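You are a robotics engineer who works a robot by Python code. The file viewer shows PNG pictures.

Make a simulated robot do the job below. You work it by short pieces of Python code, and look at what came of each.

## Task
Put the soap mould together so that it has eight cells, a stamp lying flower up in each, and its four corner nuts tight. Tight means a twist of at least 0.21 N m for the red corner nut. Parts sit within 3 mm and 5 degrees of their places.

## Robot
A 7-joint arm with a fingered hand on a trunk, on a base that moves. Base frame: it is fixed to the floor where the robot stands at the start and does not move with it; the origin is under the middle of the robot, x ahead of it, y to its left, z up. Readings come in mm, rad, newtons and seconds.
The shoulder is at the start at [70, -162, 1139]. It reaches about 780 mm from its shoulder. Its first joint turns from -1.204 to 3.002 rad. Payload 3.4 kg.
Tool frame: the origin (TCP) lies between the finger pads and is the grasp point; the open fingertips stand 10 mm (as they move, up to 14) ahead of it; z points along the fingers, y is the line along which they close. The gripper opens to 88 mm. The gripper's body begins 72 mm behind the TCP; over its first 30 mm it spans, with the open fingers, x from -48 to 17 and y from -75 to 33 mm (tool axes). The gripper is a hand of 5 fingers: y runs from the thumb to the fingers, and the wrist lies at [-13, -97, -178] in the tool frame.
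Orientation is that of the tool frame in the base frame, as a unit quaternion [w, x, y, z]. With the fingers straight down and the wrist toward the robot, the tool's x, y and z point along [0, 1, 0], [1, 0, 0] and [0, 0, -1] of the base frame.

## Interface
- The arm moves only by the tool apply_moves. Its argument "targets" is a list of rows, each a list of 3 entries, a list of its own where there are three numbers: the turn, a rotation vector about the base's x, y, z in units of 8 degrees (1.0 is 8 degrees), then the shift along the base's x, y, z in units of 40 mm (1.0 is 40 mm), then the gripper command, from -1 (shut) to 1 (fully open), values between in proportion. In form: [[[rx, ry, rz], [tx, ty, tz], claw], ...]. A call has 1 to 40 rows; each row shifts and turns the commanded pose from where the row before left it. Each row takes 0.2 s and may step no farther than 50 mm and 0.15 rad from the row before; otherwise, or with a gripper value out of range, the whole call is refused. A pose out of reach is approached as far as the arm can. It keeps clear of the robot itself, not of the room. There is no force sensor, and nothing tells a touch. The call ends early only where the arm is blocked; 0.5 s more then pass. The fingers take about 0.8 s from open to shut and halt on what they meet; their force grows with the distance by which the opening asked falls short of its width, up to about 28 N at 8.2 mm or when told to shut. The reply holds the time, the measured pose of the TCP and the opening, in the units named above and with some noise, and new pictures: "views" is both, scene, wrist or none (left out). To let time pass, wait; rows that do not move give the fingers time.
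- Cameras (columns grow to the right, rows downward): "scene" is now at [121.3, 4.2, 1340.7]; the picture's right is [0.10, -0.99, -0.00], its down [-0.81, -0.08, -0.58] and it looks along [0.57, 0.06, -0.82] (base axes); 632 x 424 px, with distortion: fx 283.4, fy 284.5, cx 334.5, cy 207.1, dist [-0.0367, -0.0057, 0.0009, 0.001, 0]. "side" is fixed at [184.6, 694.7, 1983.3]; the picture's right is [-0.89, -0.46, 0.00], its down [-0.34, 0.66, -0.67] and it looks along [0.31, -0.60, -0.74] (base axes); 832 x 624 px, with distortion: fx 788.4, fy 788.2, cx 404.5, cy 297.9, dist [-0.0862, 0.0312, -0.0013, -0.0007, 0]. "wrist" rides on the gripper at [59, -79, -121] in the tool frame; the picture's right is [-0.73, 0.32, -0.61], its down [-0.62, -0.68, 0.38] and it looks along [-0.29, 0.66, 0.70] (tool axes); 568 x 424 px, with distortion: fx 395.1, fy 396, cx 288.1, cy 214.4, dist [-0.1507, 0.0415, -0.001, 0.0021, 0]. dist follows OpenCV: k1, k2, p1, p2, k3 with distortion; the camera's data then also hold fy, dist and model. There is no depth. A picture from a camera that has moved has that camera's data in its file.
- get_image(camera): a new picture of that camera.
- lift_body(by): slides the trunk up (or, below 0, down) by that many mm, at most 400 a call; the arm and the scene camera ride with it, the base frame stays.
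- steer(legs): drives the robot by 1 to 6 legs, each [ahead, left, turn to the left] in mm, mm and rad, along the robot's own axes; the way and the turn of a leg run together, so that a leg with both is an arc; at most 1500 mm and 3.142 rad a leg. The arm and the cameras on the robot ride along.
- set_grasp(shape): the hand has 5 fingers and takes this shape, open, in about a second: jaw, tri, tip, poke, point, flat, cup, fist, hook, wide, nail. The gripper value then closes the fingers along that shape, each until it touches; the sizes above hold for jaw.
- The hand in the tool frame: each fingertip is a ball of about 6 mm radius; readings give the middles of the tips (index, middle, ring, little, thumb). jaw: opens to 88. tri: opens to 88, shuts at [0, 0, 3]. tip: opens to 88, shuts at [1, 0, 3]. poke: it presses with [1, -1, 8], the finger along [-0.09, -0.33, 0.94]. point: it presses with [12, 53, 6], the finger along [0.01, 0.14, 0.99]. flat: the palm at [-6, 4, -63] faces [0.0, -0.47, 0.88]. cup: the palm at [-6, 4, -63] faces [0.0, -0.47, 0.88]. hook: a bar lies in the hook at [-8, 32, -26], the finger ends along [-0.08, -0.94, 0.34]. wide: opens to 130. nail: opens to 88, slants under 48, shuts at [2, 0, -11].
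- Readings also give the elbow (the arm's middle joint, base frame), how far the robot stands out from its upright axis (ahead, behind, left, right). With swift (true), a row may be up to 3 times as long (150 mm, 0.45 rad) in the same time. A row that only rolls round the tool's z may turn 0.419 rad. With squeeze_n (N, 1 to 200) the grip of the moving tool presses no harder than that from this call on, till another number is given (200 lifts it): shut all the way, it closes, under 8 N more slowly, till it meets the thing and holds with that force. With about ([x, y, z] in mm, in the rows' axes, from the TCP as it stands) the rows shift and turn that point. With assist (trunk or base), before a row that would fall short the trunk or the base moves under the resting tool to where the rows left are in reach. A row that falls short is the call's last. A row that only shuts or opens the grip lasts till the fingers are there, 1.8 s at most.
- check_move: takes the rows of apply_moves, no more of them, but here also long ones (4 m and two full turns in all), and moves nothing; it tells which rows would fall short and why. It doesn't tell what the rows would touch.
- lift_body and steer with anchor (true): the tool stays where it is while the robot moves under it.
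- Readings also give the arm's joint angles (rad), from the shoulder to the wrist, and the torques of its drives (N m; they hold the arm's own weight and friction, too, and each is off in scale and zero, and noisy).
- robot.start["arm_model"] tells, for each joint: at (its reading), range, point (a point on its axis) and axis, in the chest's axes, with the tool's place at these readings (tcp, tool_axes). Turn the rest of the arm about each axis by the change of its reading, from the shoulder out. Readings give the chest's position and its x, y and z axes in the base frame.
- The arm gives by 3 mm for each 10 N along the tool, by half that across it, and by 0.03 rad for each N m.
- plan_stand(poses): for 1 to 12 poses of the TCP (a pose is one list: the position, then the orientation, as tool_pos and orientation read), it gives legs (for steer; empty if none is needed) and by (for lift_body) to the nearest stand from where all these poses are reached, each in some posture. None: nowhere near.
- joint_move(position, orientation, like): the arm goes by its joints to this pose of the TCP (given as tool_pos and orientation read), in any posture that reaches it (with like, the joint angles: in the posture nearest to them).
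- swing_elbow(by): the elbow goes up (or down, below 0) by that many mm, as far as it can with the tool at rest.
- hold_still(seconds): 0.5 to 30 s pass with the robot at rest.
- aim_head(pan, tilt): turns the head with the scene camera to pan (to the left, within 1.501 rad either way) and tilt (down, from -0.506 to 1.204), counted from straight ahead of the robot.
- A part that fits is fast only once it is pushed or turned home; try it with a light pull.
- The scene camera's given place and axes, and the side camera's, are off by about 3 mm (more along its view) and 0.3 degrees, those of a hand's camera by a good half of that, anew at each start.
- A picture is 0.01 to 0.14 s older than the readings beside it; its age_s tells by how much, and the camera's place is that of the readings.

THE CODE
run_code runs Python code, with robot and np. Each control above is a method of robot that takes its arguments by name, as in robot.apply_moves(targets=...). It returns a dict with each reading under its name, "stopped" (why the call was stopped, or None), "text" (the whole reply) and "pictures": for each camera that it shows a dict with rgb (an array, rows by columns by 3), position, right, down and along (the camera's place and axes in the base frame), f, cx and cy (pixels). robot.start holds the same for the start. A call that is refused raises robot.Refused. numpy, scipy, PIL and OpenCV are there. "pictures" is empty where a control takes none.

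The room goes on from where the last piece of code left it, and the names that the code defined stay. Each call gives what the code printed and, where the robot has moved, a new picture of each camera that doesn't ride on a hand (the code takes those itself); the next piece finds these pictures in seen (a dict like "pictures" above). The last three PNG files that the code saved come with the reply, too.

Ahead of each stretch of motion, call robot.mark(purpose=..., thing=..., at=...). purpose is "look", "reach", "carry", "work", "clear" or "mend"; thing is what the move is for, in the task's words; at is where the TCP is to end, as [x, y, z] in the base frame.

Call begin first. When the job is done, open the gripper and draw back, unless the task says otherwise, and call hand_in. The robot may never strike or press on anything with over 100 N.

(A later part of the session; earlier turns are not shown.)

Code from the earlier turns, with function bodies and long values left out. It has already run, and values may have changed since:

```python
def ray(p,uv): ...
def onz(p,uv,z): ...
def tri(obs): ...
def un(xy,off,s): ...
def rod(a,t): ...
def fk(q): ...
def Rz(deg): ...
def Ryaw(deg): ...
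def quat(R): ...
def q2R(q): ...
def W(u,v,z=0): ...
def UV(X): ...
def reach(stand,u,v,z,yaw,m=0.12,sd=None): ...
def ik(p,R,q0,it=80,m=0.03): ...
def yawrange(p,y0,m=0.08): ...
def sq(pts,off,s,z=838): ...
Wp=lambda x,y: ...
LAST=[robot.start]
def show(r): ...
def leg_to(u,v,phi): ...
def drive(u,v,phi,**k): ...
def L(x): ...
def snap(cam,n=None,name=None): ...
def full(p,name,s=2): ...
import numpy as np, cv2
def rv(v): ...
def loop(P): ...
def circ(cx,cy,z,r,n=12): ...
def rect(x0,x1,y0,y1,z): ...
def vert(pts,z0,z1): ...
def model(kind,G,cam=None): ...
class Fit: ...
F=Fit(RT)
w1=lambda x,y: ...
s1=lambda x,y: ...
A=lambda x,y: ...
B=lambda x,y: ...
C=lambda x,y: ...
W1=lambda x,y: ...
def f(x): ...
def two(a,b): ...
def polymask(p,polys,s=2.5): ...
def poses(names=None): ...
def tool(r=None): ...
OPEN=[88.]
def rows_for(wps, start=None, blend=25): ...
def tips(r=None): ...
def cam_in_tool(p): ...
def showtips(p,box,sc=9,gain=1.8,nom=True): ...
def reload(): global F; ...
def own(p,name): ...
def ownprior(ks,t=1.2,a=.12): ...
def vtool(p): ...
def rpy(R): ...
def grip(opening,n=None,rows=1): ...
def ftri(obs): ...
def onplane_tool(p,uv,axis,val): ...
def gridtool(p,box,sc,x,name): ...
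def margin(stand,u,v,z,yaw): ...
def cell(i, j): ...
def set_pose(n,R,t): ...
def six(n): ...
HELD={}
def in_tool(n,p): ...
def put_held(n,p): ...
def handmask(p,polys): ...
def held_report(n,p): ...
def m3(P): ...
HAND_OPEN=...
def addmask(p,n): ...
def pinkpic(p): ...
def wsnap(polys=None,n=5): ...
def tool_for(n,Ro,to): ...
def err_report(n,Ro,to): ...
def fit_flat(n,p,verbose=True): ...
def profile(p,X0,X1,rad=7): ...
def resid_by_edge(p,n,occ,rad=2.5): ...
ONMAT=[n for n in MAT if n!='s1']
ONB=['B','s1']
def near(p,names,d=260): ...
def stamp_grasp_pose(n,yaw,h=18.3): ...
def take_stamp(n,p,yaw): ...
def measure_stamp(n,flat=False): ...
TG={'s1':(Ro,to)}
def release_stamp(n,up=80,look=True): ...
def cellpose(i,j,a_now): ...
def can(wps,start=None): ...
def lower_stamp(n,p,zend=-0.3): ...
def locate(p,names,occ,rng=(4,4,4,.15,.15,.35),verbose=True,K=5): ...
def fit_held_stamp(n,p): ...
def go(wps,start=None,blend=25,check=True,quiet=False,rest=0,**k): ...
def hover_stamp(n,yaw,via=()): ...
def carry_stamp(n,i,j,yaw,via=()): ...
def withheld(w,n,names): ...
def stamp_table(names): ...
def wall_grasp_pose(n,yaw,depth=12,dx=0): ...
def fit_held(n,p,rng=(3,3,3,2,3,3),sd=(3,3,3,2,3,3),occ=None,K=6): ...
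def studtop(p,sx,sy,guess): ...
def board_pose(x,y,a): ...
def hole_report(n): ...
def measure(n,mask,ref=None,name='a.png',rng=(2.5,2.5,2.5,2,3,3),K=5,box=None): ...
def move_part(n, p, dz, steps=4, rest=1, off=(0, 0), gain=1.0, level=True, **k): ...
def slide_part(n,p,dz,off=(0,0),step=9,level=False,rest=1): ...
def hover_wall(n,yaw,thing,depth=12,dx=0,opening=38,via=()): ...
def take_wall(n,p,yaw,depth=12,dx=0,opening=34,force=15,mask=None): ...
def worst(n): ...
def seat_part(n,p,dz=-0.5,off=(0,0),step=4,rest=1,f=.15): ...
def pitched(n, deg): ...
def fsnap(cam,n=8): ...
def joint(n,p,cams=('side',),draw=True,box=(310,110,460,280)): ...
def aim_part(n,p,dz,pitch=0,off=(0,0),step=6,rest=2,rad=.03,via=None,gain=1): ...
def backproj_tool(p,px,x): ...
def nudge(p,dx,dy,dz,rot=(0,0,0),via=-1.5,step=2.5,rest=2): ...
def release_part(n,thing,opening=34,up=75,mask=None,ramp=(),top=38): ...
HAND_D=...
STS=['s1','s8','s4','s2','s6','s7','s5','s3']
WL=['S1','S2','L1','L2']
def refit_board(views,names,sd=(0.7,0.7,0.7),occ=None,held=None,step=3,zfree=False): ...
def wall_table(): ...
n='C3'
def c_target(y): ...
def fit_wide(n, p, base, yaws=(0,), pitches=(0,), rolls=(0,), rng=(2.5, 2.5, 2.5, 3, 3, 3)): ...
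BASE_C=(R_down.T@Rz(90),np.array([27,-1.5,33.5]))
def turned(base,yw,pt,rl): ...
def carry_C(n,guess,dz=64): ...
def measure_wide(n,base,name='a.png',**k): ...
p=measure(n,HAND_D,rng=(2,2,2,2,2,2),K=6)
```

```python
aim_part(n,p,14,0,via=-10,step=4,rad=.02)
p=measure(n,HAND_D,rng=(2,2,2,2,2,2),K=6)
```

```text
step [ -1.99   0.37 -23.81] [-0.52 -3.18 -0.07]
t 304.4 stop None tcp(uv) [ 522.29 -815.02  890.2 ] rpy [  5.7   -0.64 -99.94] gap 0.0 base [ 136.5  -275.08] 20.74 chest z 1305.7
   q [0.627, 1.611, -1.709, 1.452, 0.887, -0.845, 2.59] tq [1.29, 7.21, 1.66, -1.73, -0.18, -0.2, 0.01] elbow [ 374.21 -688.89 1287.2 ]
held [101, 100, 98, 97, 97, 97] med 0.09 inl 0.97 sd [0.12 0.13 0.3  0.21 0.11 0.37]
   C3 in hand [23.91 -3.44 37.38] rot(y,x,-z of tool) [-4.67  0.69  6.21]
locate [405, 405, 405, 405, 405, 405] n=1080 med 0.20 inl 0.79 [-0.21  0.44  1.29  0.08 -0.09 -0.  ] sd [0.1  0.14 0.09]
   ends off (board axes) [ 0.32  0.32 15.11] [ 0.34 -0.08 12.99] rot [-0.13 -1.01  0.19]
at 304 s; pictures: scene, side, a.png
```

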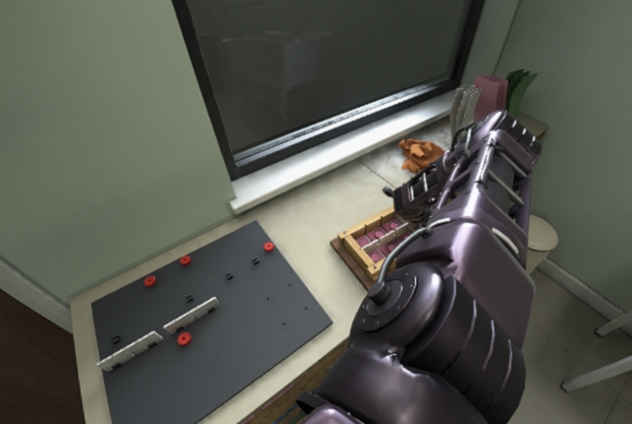

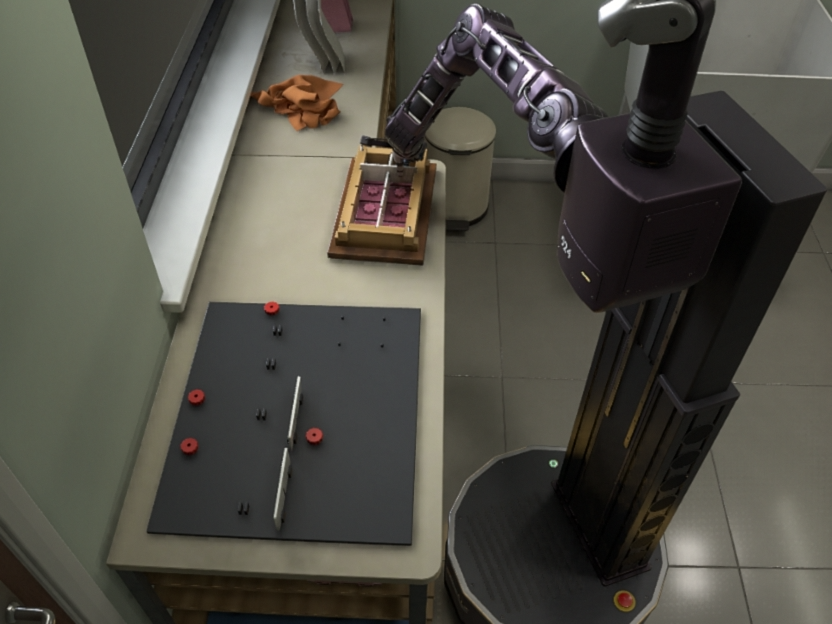

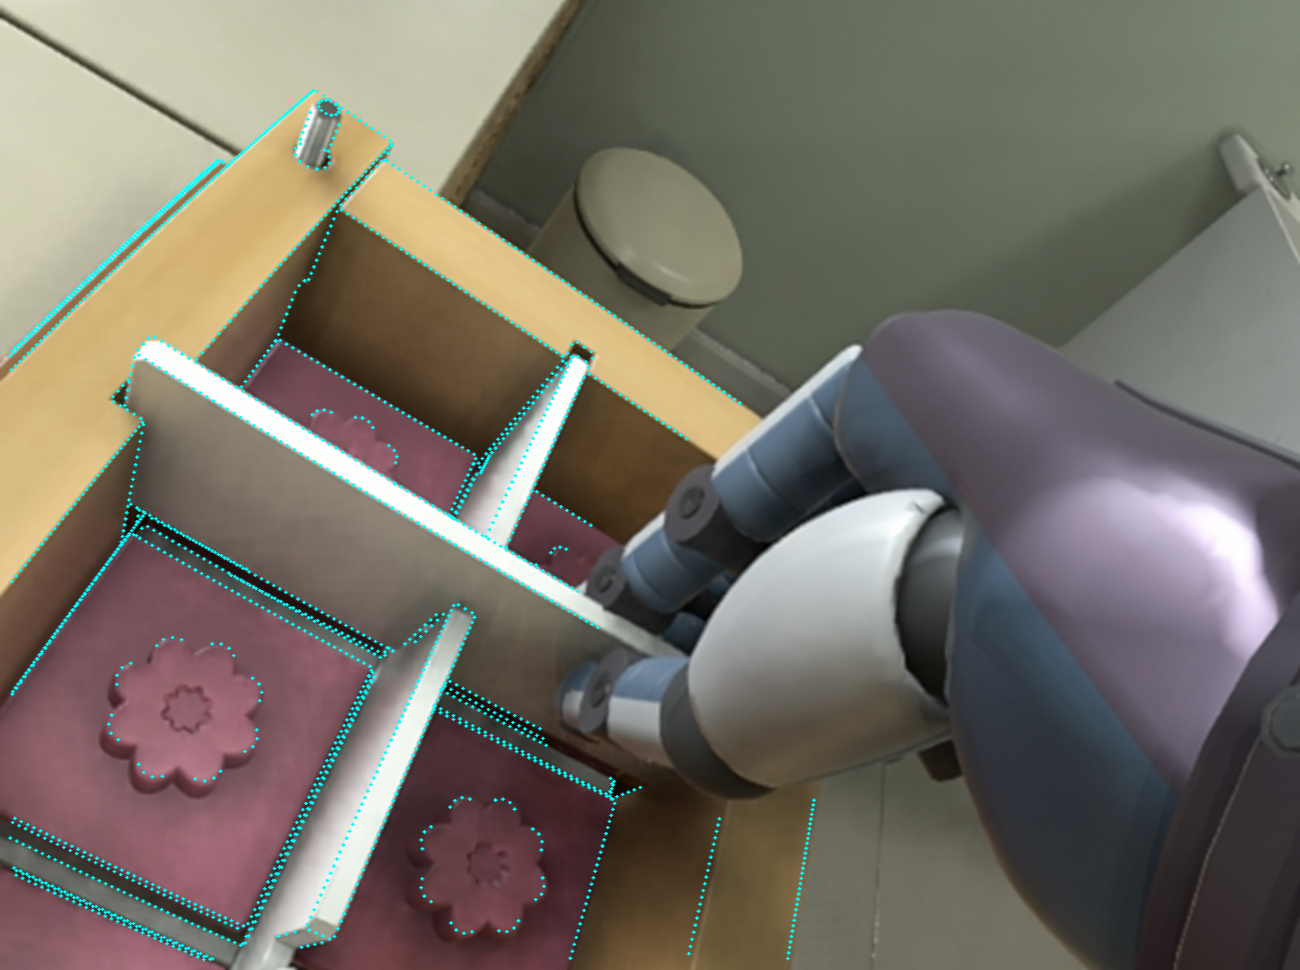

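```python
nudge(p,0,-0.2,-13.3,rot=(0,0.7,-0.3),via=-4,step=3)
p=measure(n,HAND_D,rng=(2,2,2,2,2,2),K=6)
```

```text
t 306.1 stop None tcp(uv) [ 521.72 -815.52  876.1 ] rpy [  4.86  -0.88 -99.83] gap 0.0 base [ 136.5  -275.08] 20.74 chest z 1305.7
   q [0.613, 1.567, -1.717, 1.4, 0.899, -0.829, 2.585] tq [2.15, 7.52, 1.85, -1.53, -0.32, -0.22, 0.02] elbow [ 378.71 -683.05 1279.1 ]
held [85, 85, 85, 85, 85, 84] med 0.14 inl 0.92 sd [0.12 0.15 0.31 0.22 0.12 0.37]
   C3 in hand [22.88 -2.5  38.3 ] rot(y,x,-z of tool) [-7.29  0.2   4.59]
locate [378, 378, 378, 378, 378, 378] n=994 med 0.22 inl 0.84 [ 0.21 -0.27  0.09  0.04 -0.07  0.1 ] sd [0.09 0.12 0.08]
   ends off (board axes) [-1.07 -3.   -3.7 ] [-0.96  0.16  1.25] rot [-0.58  2.35 -1.49]
at 306 s; pictures: scene, side, a.png
```

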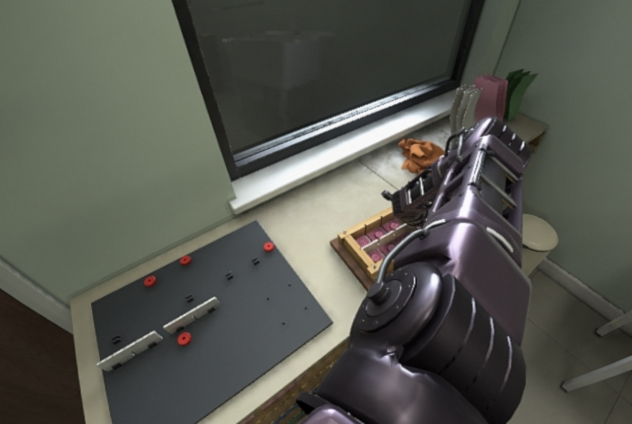

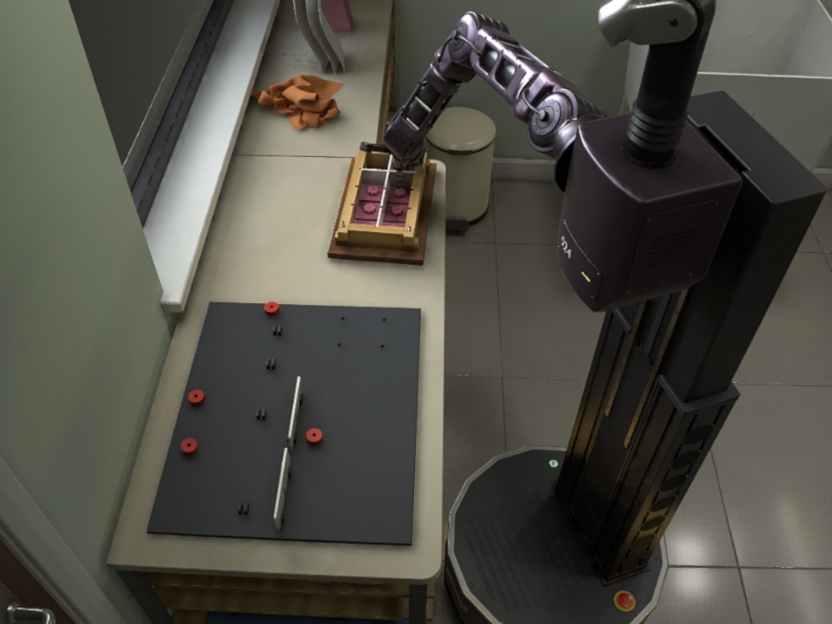

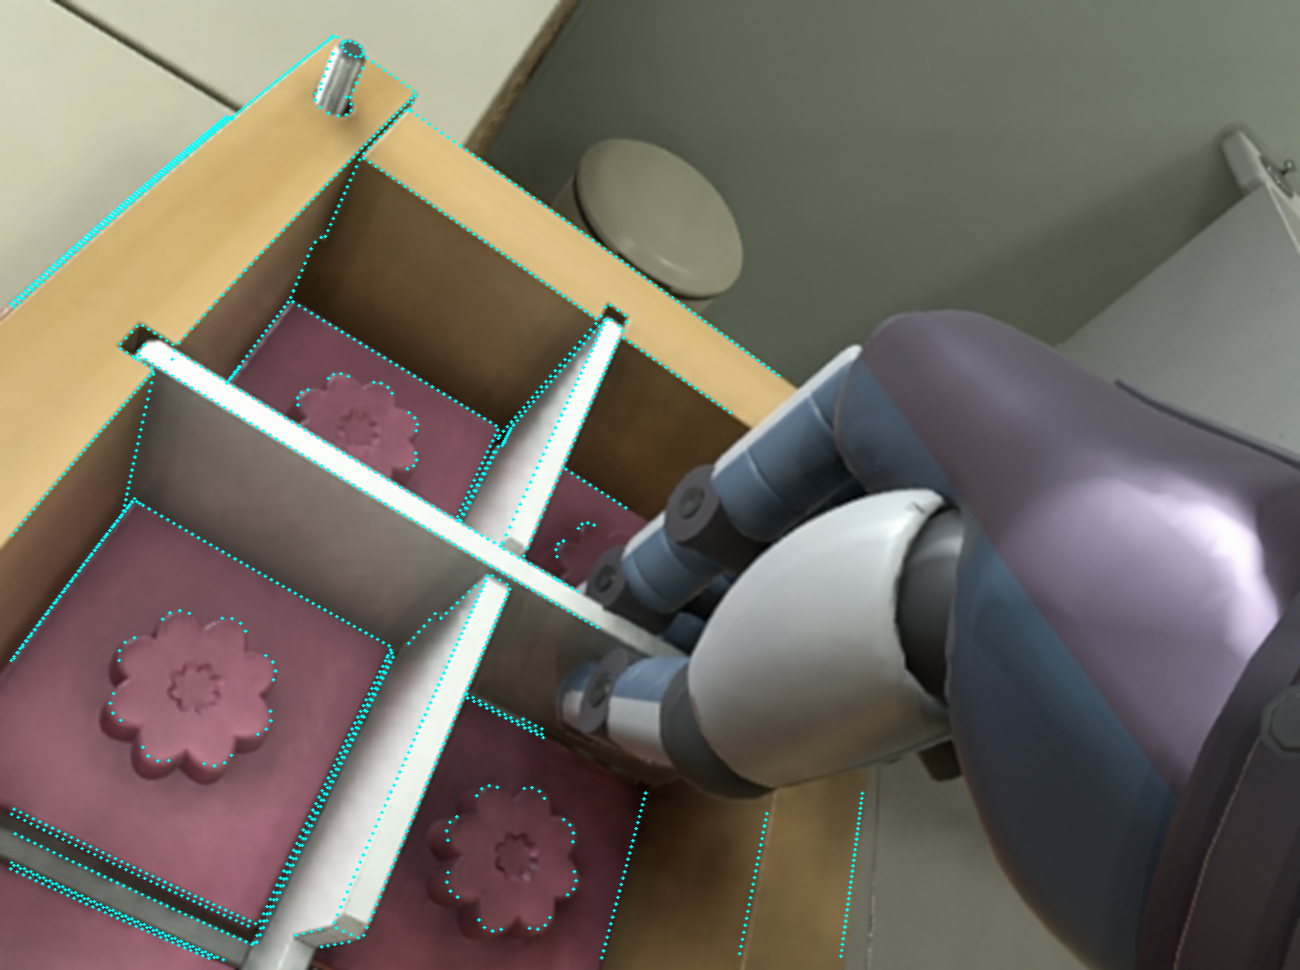

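```python
def release_C(n,thing='cross divider',up=70):
    t,R=tool(); robot.mark(purpose='clear',thing=thing,at=L(W(*(t+[0,0,up]))))
    robot.apply_moves(targets=[[[0,0,0],[0,0,0],o/44-1] for o in (8,20)],views='none'); OPEN[0]=20
    go([(t+[0,0,22],R,20,18),(t+[0,0,up],R,22,35)],rest=1)
    p=wsnap(HAND_OPEN+HAND_D); occ=ONB+[n]; set_pose(n,*TG[n]); locate(p,ONB,occ)
    k6=six(n); F.solve([(p,[n],occ)],k6,rads=(3,2,1.3),prior={k:(F.G[k],s) for k,s in zip(k6,(1,.5,2,.3,.5,.7))},step=2); hole_report(n); ONB.append(n)
    F.draw(p,occ,'b.png',occ=occ,gain=1.15); return p
p=release_C(n)
```

```text
t 309.5 stop None tcp(uv) [ 521.48 -816.52  945.8 ] rpy [  4.86  -0.88 -99.83] gap 21.0 base [ 136.5  -275.08] 20.74 chest z 1305.8
   q [0.766, 1.765, -1.696, 1.595, 0.927, -0.967, 2.454] tq [1.03, 6.37, 2.5, -1.69, -0.35, -0.09, 0.02] elbow [ 344.1 -694.  1326.3]
locate [388, 388, 388, 388, 388] n=963 med 0.25 inl 0.80 [-0.52  0.42 -0.36  0.14 -0.07  0.05] sd [0.17 0.23 0.12]
   wrist 218 med|r| 0.08 inl 1.00
   ends off (board axes) [-0.15  0.   -0.44] [-0.15 -0.29 -0.35] rot [0.11 0.04 0.14]
at 309 s; pictures: scene, side, b.png
```

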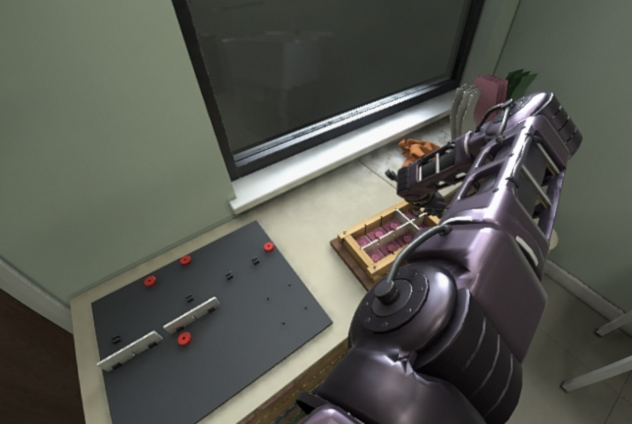

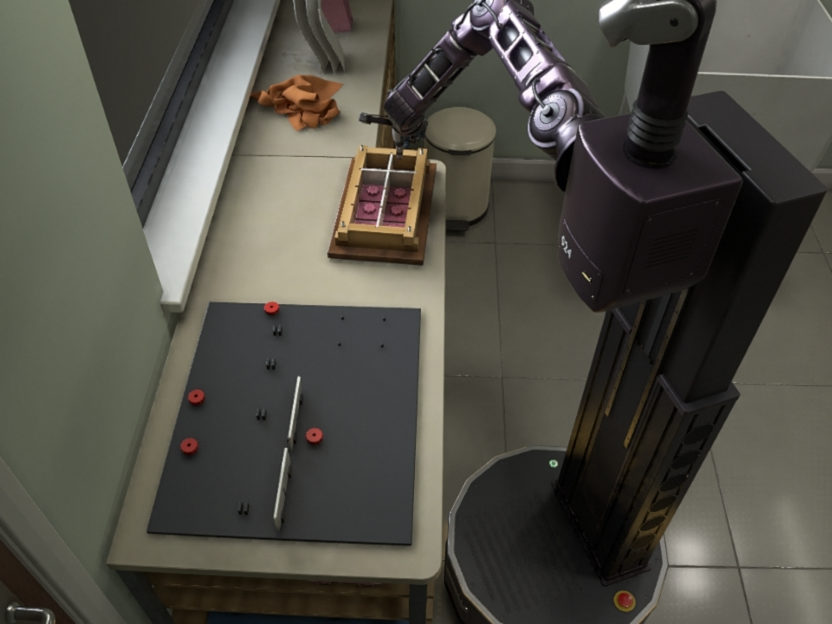

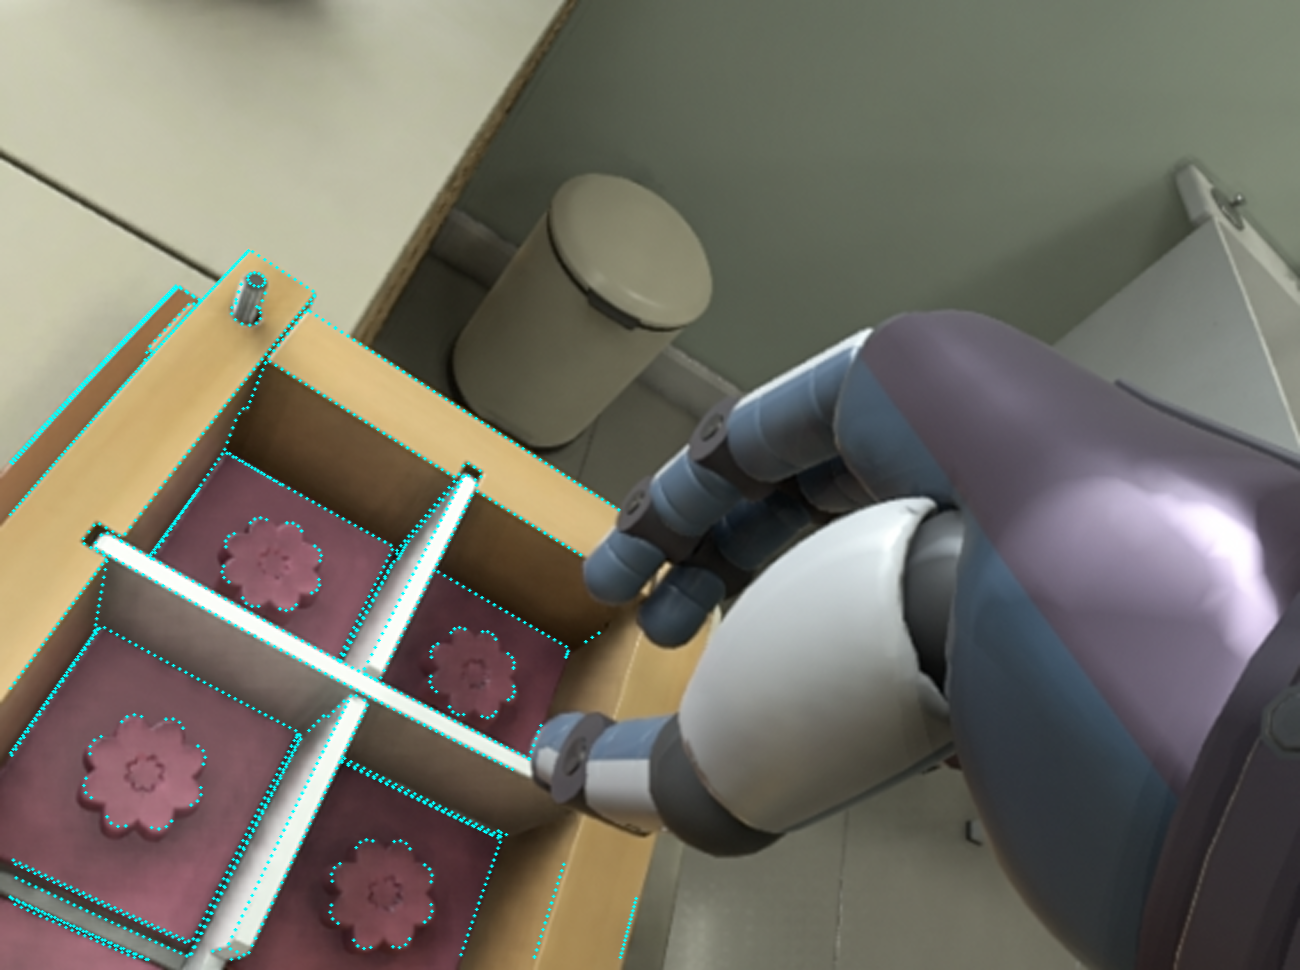

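```python
n='C2'
p=hover_wall(n,0,'cross divider',depth=11,dx=27,opening=22)
print(vtool(p)[0]-wall_grasp_pose(n,0,11,27)[0])
```

```text
t 314.8 stop None tcp(uv) [ 685.19 -226.33  901.7 ] rpy [ 0.06 -0.1  -0.6 ] gap 21.0 base [ 136.5  -275.08] 20.74 chest z 1305.4
   q [1.382, 0.579, -2.122, 1.66, 0.56, -1.089, 1.988] tq [11.42, 0.61, 3.57, 0.65, -0.66, -0.13, 0.07] elbow [ 560.84 -443.71 1241.4 ]
locate [127, 126, 125] n=250 med 0.19 inl 0.77 [ 0.33  0.78  1.05 -0.03  0.08  0.03] sd [0.11 0.2  0.23]
C2 refit [ 0.05 -0.37  0.  ] 89.56140805118898
[ 2.88  2.   42.27]
at 315 s; pictures: scene, side, c.png
```

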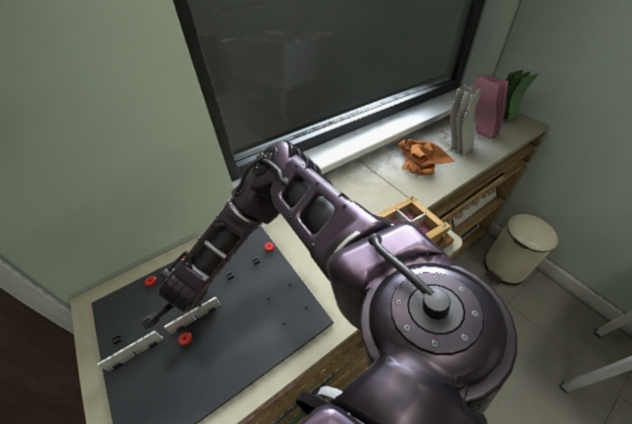

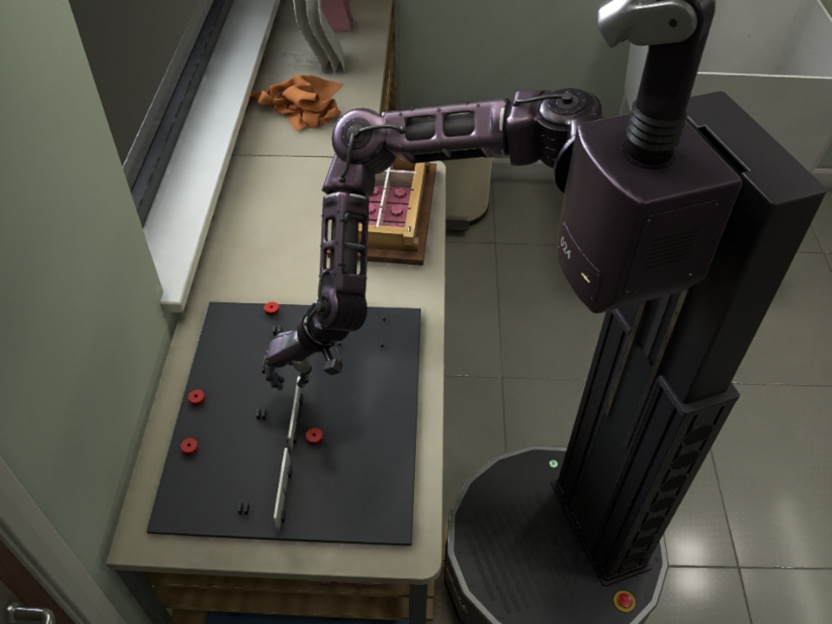

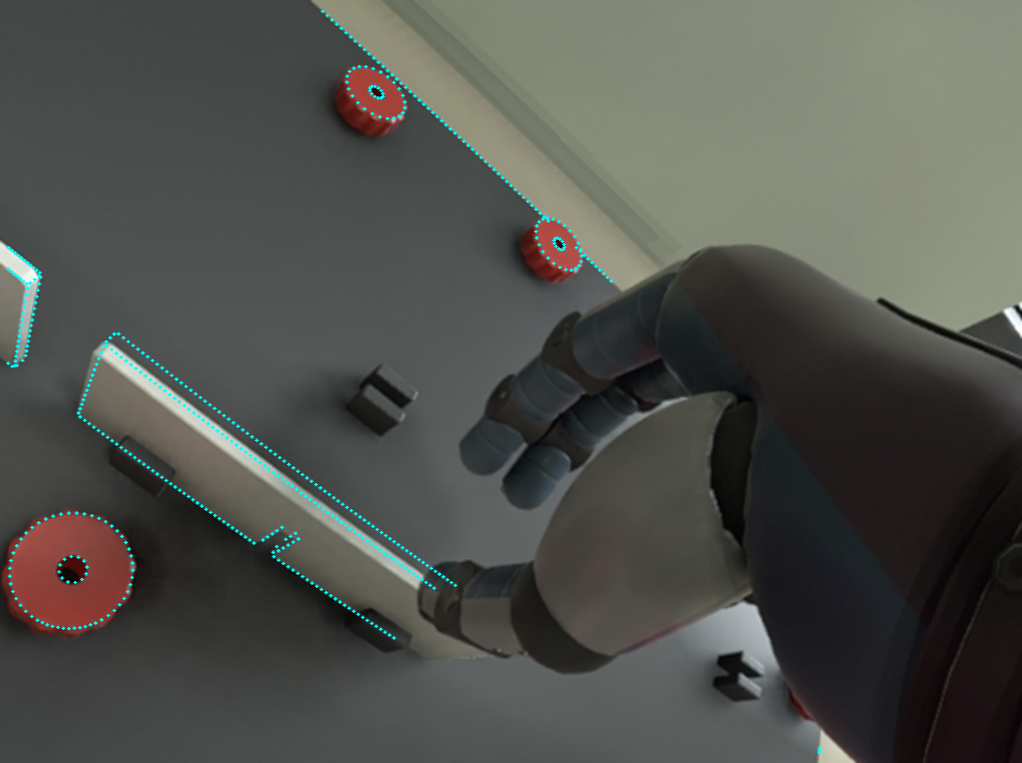

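```python
def take_C(n,p,force=12):
    t,R=wall_grasp_pose(n,0,11,27)
    go([(t+[0,0,18],R,21,20),(t,R,21,12)],start=vtool(p),quiet=True)
    r=grip(0,force); p=wsnap(HAND_D); ONMAT.remove(n); F.on[n]='zb'
    fit_wide(n,p,BASE_C,rolls=(-5,0,5)); F.draw(p,[n],'c.png',occ=[n],gain=1.3,sc=1.5); return p
p=take_C(n,p)
assert abs(HELD[n][1][0]-27)<5 and abs(HELD[n][1][2]-33.5)<4
TG[n]=c_target(0)
carry_C(n,turned(BASE_C,6.5,-3,0),dz=63)
p=measure_wide(n,BASE_C,yaws=(2,7,12),pitches=(-7,-2),rolls=(-4,0,4))
```

```text
t 317.9 stop None tcp(uv) [ 682.16 -228.33  859.  ] rpy [ 0.   0.  -0.7] gap 0.2 base [ 136.5  -275.08] 20.74 chest z 1307.4
   q [1.279, 0.531, -2.136, 1.538, 0.49, -1.028, 2.033] tq [11.78, -0.06, 3.25, 0.49, -0.5, -0.1, 0.0] elbow [ 555.56 -431.41 1211.1 ]
   tips [[7.7, 5.6, 3.2], [-6.0, 5.2, 3.1]] [0.9, -5.6, 1.6]
   starts [124, 124, 87]
held [124, 124] med 0.08 inl 0.95 sd [0.08 0.05 0.15 0.12 0.1  0.18]
   C2 in hand [26.73 -1.18 31.28] rot(y,x,-z of tool) [0.21 2.34 0.69]
target -0.8534585637996949 -0.15568205873477564 0.5868945983715457
[ 526.66 -756.53  938.41] [   2.99    0.17 -100.23] would fall short: row 13, 14, 15, 16, 17 (row 13: joint 3, 6 at its end (1 is at the shoulder); short by 19.0 mm and 0.07 rad; another posture of the arm reaches the last pose; with assist the robot looks for a place from which the rows are in reach) 21
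CHECK: would fall short: row 13, 14, 15, 16, 17 (row 13: joint 3, 6 at its end (1 is at the shoulder); short by 30.0 mm and 0.105 rad; another posture of the arm reaches the last pose; with assist the robot looks for a place from which the rows are in reach)
fingertips at the last pose, as now bent (base frame): [[804.0, -466.0, 935.0], [791.0, -470.0, 935.0], [772.0, -463.0, 988.0], [762.0, -464.0, 993.0], [795.0, -458.0, 936.0]]
Traceback (most recent call last):
  File "code145", line 10, in <module>
    carry_C(n,turned(BASE_C,6.5,-3,0),dz=63)
    ~~~~~~~^^^^^^^^^^^^^^^^^^^^^^^^^^^^^^^^^
  File "code136", line 9, in carry_C
    go(wps,blend=20,rest=2); print(LAST[0]['fingertips'])
    ~~^^^^^^^^^^^^^^^^^^^^^
  File "code52", line 7, in go
    print('CHECK:',c['text']); raise RuntimeError('out of reach')
                               ^^^^^^^^^^^^^^^^^^^^^^^^^^^^^^^^^^
RuntimeError: out of reach
at 318 s; pictures: scene, side, c.png
```

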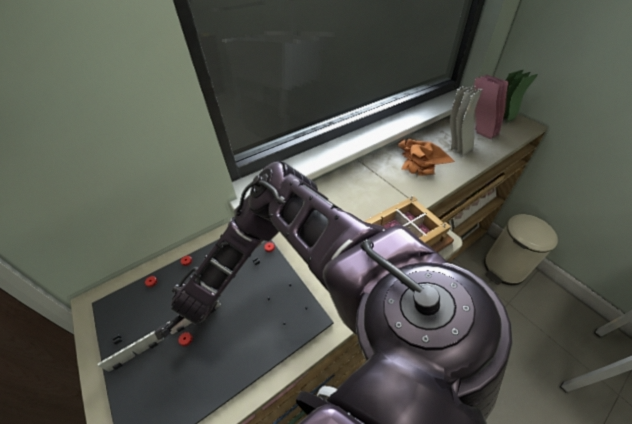

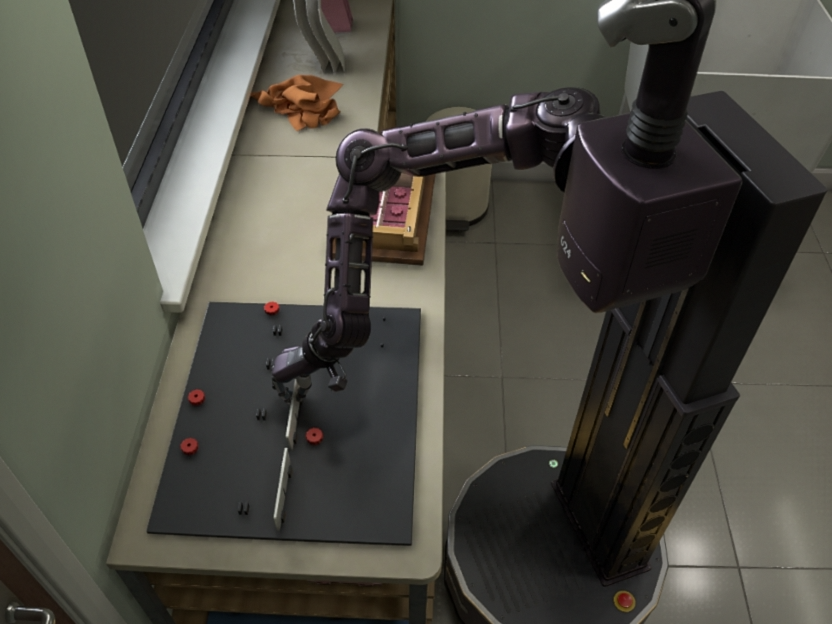

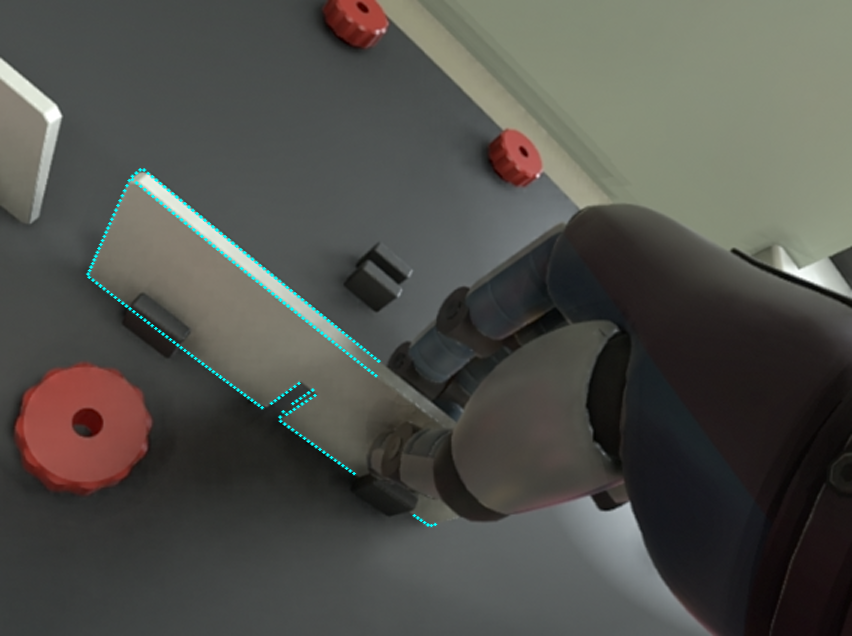

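```python
t0,R0=tool(); t1,R1=tool_for(n,TG[n][0],TG[n][1]+[0,0,63]); tf,_=tool_for(n,*TG[n])
def cw(mid,ym,z=955):
    return [(t0+[0,0,18],R0,None,10),(np.r_[t0[:2],930],R0,None,35),(np.r_[mid,z],ym,None,40),(np.r_[t1[:2]+[20,15],z],R1,None,35),(t1,R1,None,15)]
for mid,ym in [((680,-520),-30),((660,-560),-45),((640,-600),-40),((640,-600),-60),((700,-560),-55),((600,-620),-30)]:
    w=cw(mid,ym); print(mid,ym,can(w)[:120],'|',can(w+[(tf,R1,None,15)])[:120],len(rows_for(w)[0]))
```

```text
(680, -520) -30 every row is in reach | every row is in reach 24
(660, -560) -45 every row is in reach | every row is in reach 23
(640, -600) -40 every row is in reach | every row is in reach 24
(640, -600) -60 every row is in reach | every row is in reach 22
(700, -560) -55 every row is in reach | every row is in reach 22
(600, -620) -30 every row is in reach | every row is in reach 26
at 318 s; pictures: scene, side
```

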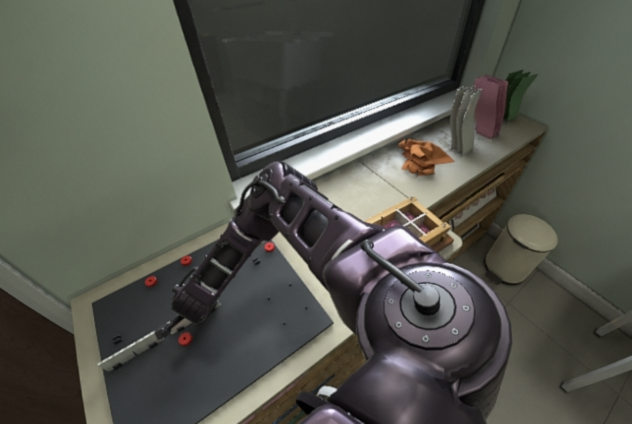

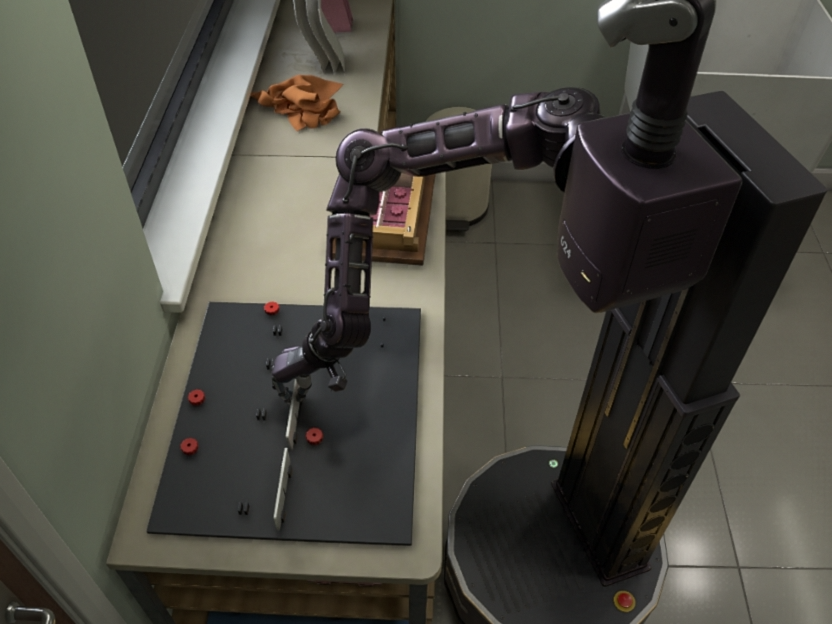

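```python
robot.mark(purpose='carry',thing='cross divider',at=L(W(*tf)))
go(cw((660,-560),-48,960),blend=25,rest=2); print(LAST[0]['fingertips'])
p=measure_wide(n,BASE_C,yaws=(2,7,12),pitches=(-7,-2),rolls=(-4,0,4))
```

```text
t 323.9 stop None tcp(uv) [ 525.97 -757.89  941.8 ] rpy [  2.67   0.1  -99.81] gap 0.2 base [ 136.5  -275.08] 20.74 chest z 1308.4
   q [1.37, 1.747, -2.131, 1.735, 0.859, -1.227, 2.463] tq [1.52, 1.93, 3.35, -0.11, -0.57, -0.24, 0.05] elbow [ 337.89 -698.05 1297.9 ]
[[7.0, 5.4, 2.8], [-7.8, 5.6, 3.1], [-20.7, -4.4, -55.0], [-31.1, -4.4, -59.3], [-1.5, -6.6, 0.9]]
   starts [125, 125, 121, 116, 97, 93, 93, 91, 91, 62, 33, 26, 22, 19, 17, 17, 16, 14]
held [126, 126] med 0.15 inl 0.96 sd [0.05 0.07 0.14 0.1  0.1  0.16]
   C2 in hand [26.24 -2.85 31.22] rot(y,x,-z of tool) [1.19 3.72 3.  ]
locate [490, 489, 487, 482, 474] n=1303 med 0.33 inl 0.74 [-1.02  0.16  0.93  0.   -0.17 -0.04] sd [0.16 0.14 0.11]
   ends off (board axes) [ 0.69 -5.86 72.92] [ 1.11  0.74 64.24] rot [ 3.46 -4.19 -3.01]
at 324 s; pictures: scene, side, a.png
```

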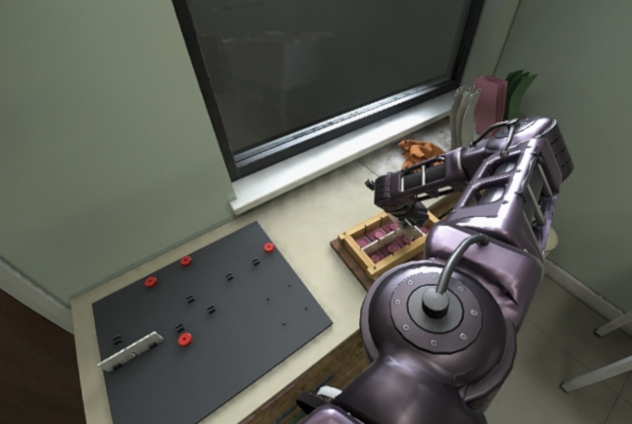

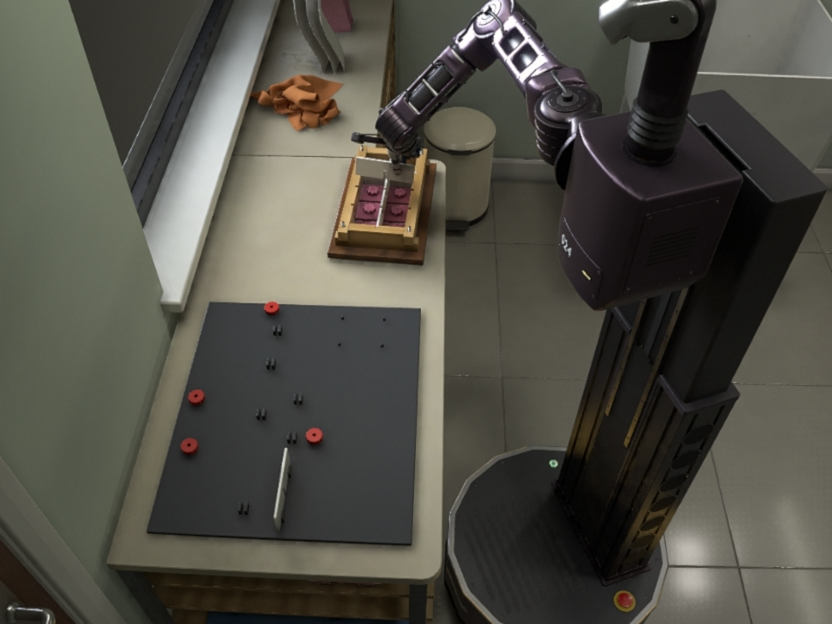

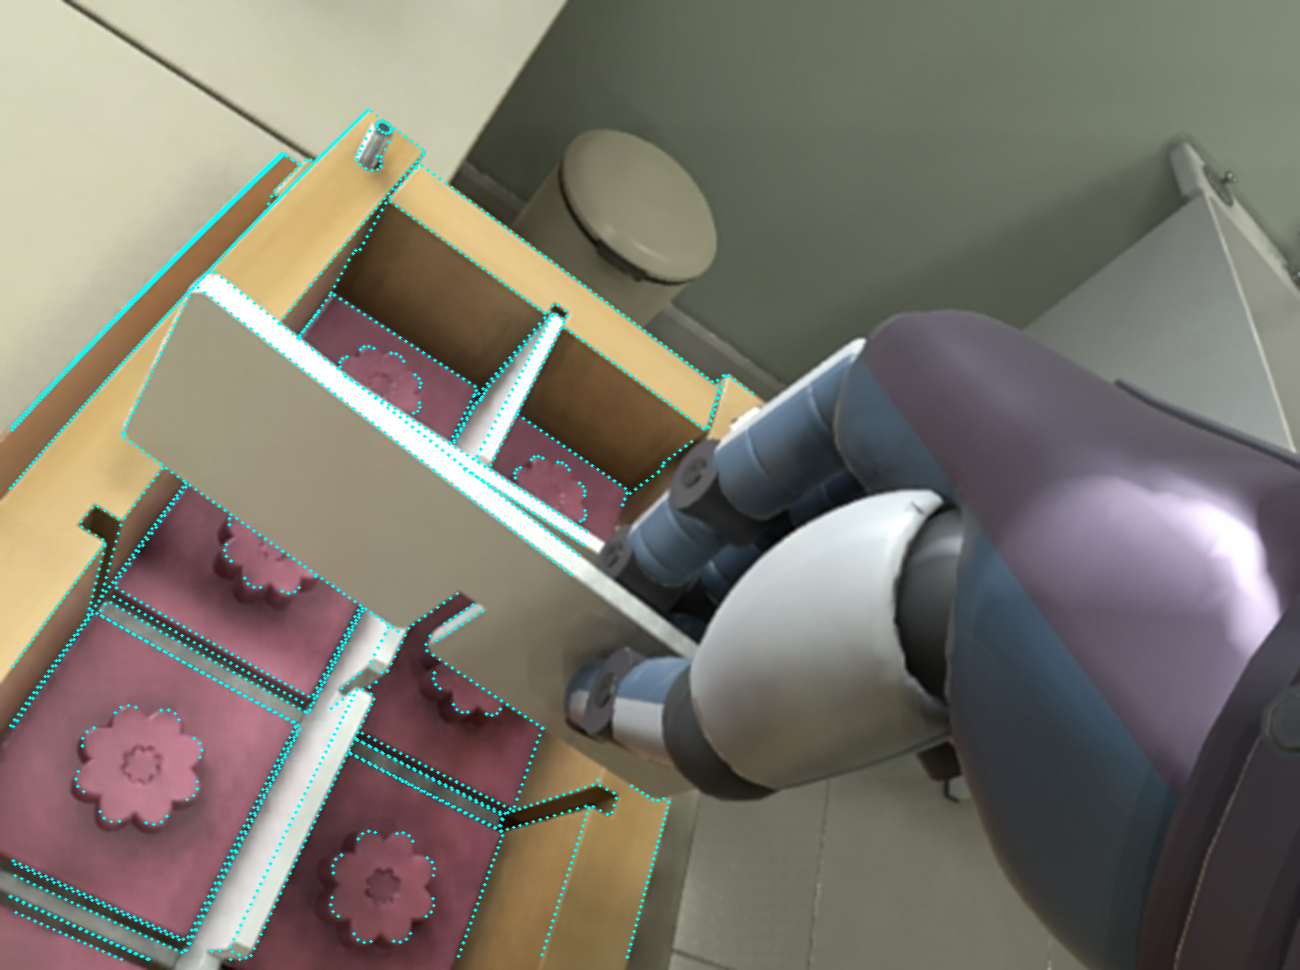

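```python
def refresh(p,n,y):
    refit_board([p],STS+WL,held=n,sd=(.4,.4,.4))
    ks=['D.u','D.v','D.a']; F.solve([(p,['D'],ONB+[n])],ks,rads=(2,1.3),prior={k:(F.G[k],s) for k,s in zip(ks,(1,1,.3))},step=2); hole_report('D')
    stamp_table(STS); wall_table(); TG[n]=c_target(y); put_held(n,p); hole_report(n)
refresh(p,n,0)
aim_part(n,p,52,2.2,via=-6,rad=.03)
p=measure(n,HAND_D,rng=(2,2,2,2,2,2),K=6)
```

```text
wrist 1811 med|r| 0.23 inl 0.82
   wrist 270 med|r| 0.23 inl 0.82
   ends off (board axes) [-1.27  0.51 -0.33] [-0.19  0.51 -0.33] rot [-0.   -0.03  0.26]
s1 [ 29.99 -89.57] rot 1.6 x 2.6 57.3 y -116.9 -62.2
s8 [ 30.   -30.26] rot 0.3 x 3.2 56.8 y -57.0 -3.5
s4 [29.59 29.43] rot 0.2 x 2.9 56.3 y 2.7 56.2
s2 [29.82 91.16] rot 0.4 x 3.0 56.6 y 64.3 118.0
s6 [-29.49 -90.44] rot -0.4 x -56.3 -2.7 y -117.2 -63.6
s7 [-30.37 -29.43] rot 0.7 x -57.3 -3.4 y -56.4 -2.5
s5 [-29.19  30.35] rot 0.1 x -55.9 -2.5 y 3.7 57.0
s3 [-29.97  90.07] rot -1.0 x -57.0 -2.9 y 63.0 117.1
S1   ends off (board axes) [ 0.03 -0.63  0.21] [ 0.03 -0.45  0.21] rot [ 0.    0.   -0.08]
S2   ends off (board axes) [-0.06  0.64 -0.03] [-0.06  0.74 -0.03] rot [0.   0.   0.04]
L1   ends off (board axes) [-0.37  0.78  0.05] [-0.53  0.78  0.05] rot [ 0.    0.   -0.04]
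L2   ends off (board axes) [-0.17 -0.51  0.06] [ 0.71 -0.51  0.06] rot [ 0.   0.  -0.2]
target -0.823492109265375 0.1355127866310658 0.6096183771596639
   ends off (board axes) [ 0.59 -5.85 73.18] [ 1.    0.69 64.63] rot [ 3.56 -4.12 -2.98]
   step [  2.67   3.12 -14.02] [-3.53  6.32  3.05]
t 326.0 stop None tcp(uv) [ 528.9  -754.95  924.5 ] rpy [ -3.09  -4.03 -96.78] gap 0.2 base [ 136.5  -275.08] 20.74 chest z 1308.4
   q [1.328, 1.637, -2.161, 1.667, 0.881, -1.262, 2.438] tq [2.37, 1.92, 2.77, -0.39, -0.45, -0.25, 0.05] elbow [ 367.44 -686.6  1294.2 ]
held [122, 122, 122, 122, 122, 122] med 0.15 inl 0.95 sd [0.05 0.08 0.14 0.12 0.1  0.17]
   C2 in hand [25.84 -2.3  31.81] rot(y,x,-z of tool) [-0.47  2.89  2.42]
locate [539, 539, 539, 539, 539, 539] n=1402 med 0.30 inl 0.83 [-0.24  0.6   0.23  0.08  0.01  0.09] sd [0.11 0.09 0.1 ]
   ends off (board axes) [-0.9  -1.54 46.6 ] [-0.68  0.24 54.02] rot [-0.86  3.52 -0.82]
at 326 s; pictures: scene, side, a.png
```

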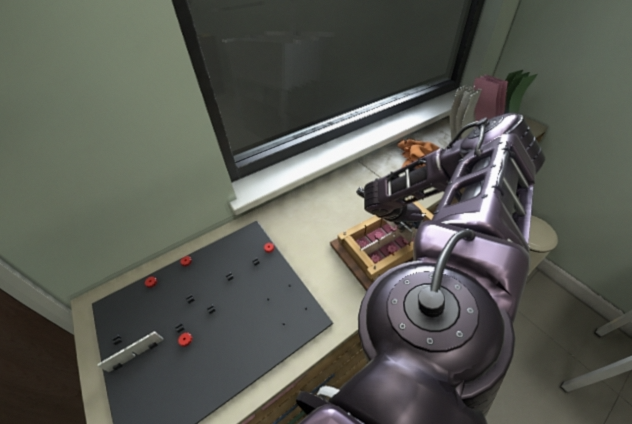

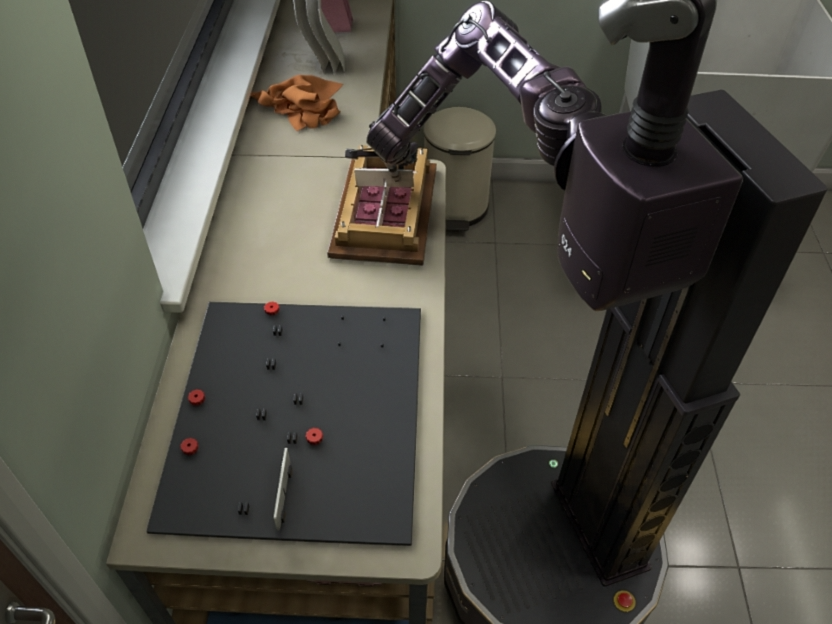

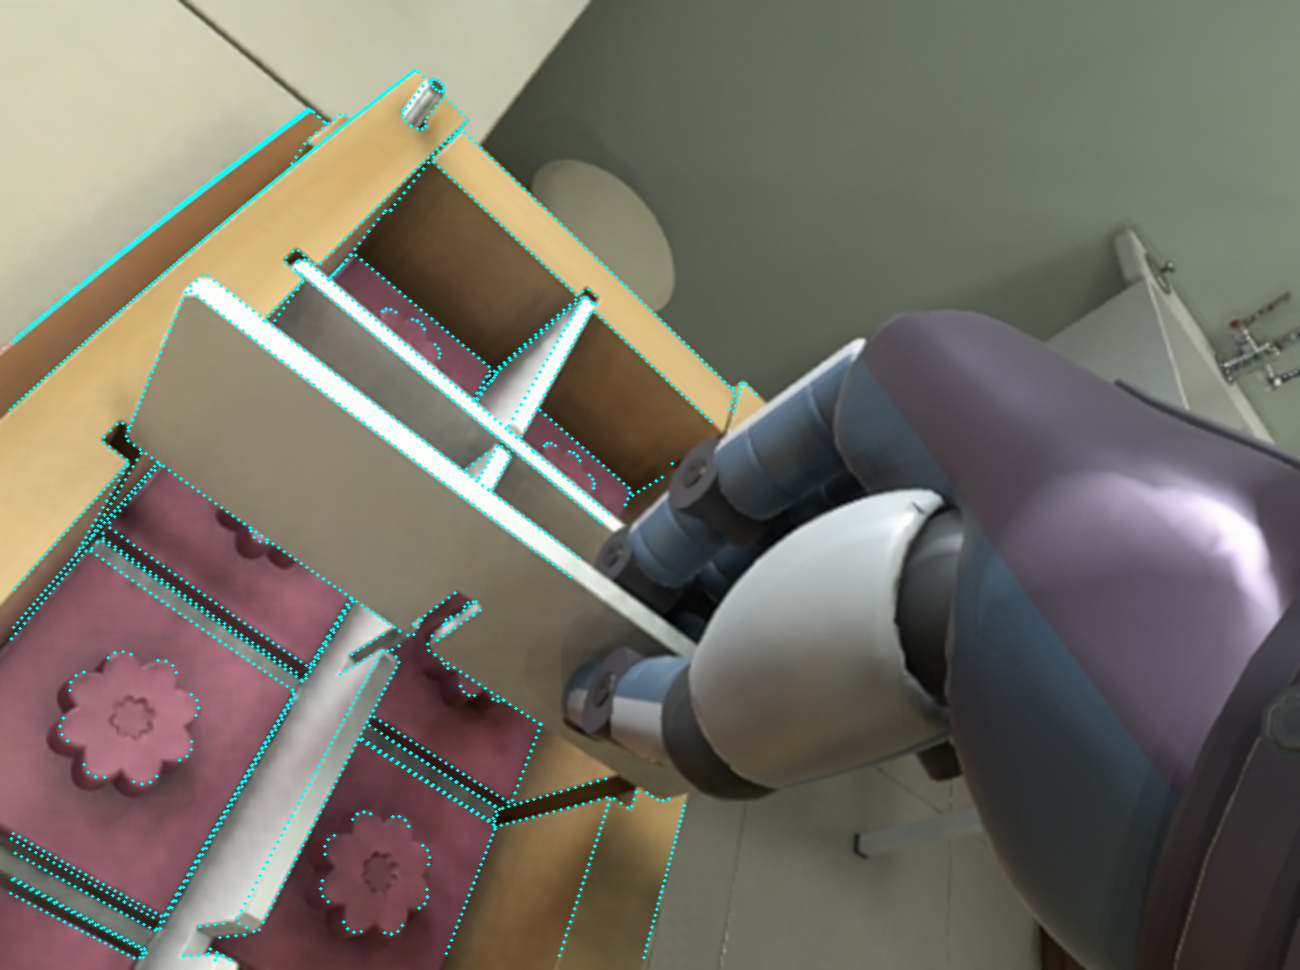

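```python
nudge(p,0.6,0.05,-4.2,rot=(0.5,0,0.8),via=0,step=1.5)
p=measure(n,HAND_D,rng=(2,2,2,2,2,2),K=6)
```

```text
t 327.9 stop None tcp(uv) [ 529.66 -755.2   918.9 ] rpy [ -3.23  -3.29 -95.99] gap 0.2 base [ 136.5  -275.08] 20.74 chest z 1308.4
   q [1.316, 1.628, -2.169, 1.649, 0.888, -1.227, 2.428] tq [2.9, 2.39, 2.77, -0.56, -0.42, -0.26, 0.03] elbow [ 370.2  -687.79 1291.7 ]
held [117, 117, 117, 117, 117, 116] med 0.14 inl 0.93 sd [0.07 0.09 0.16 0.15 0.1  0.21]
   C2 in hand [25.84 -2.31 31.78] rot(y,x,-z of tool) [-0.5   2.81  2.4 ]
locate [534, 534, 533, 533, 533, 533] n=1383 med 0.30 inl 0.81 [ 1.1   0.26  0.43  0.12 -0.02 -0.04] sd [0.11 0.09 0.09]
   ends off (board axes) [-0.48 -0.56 40.83] [-0.23 -0.37 48.61] rot [-0.19  3.69 -0.09]
at 328 s; pictures: scene, side, a.png
```

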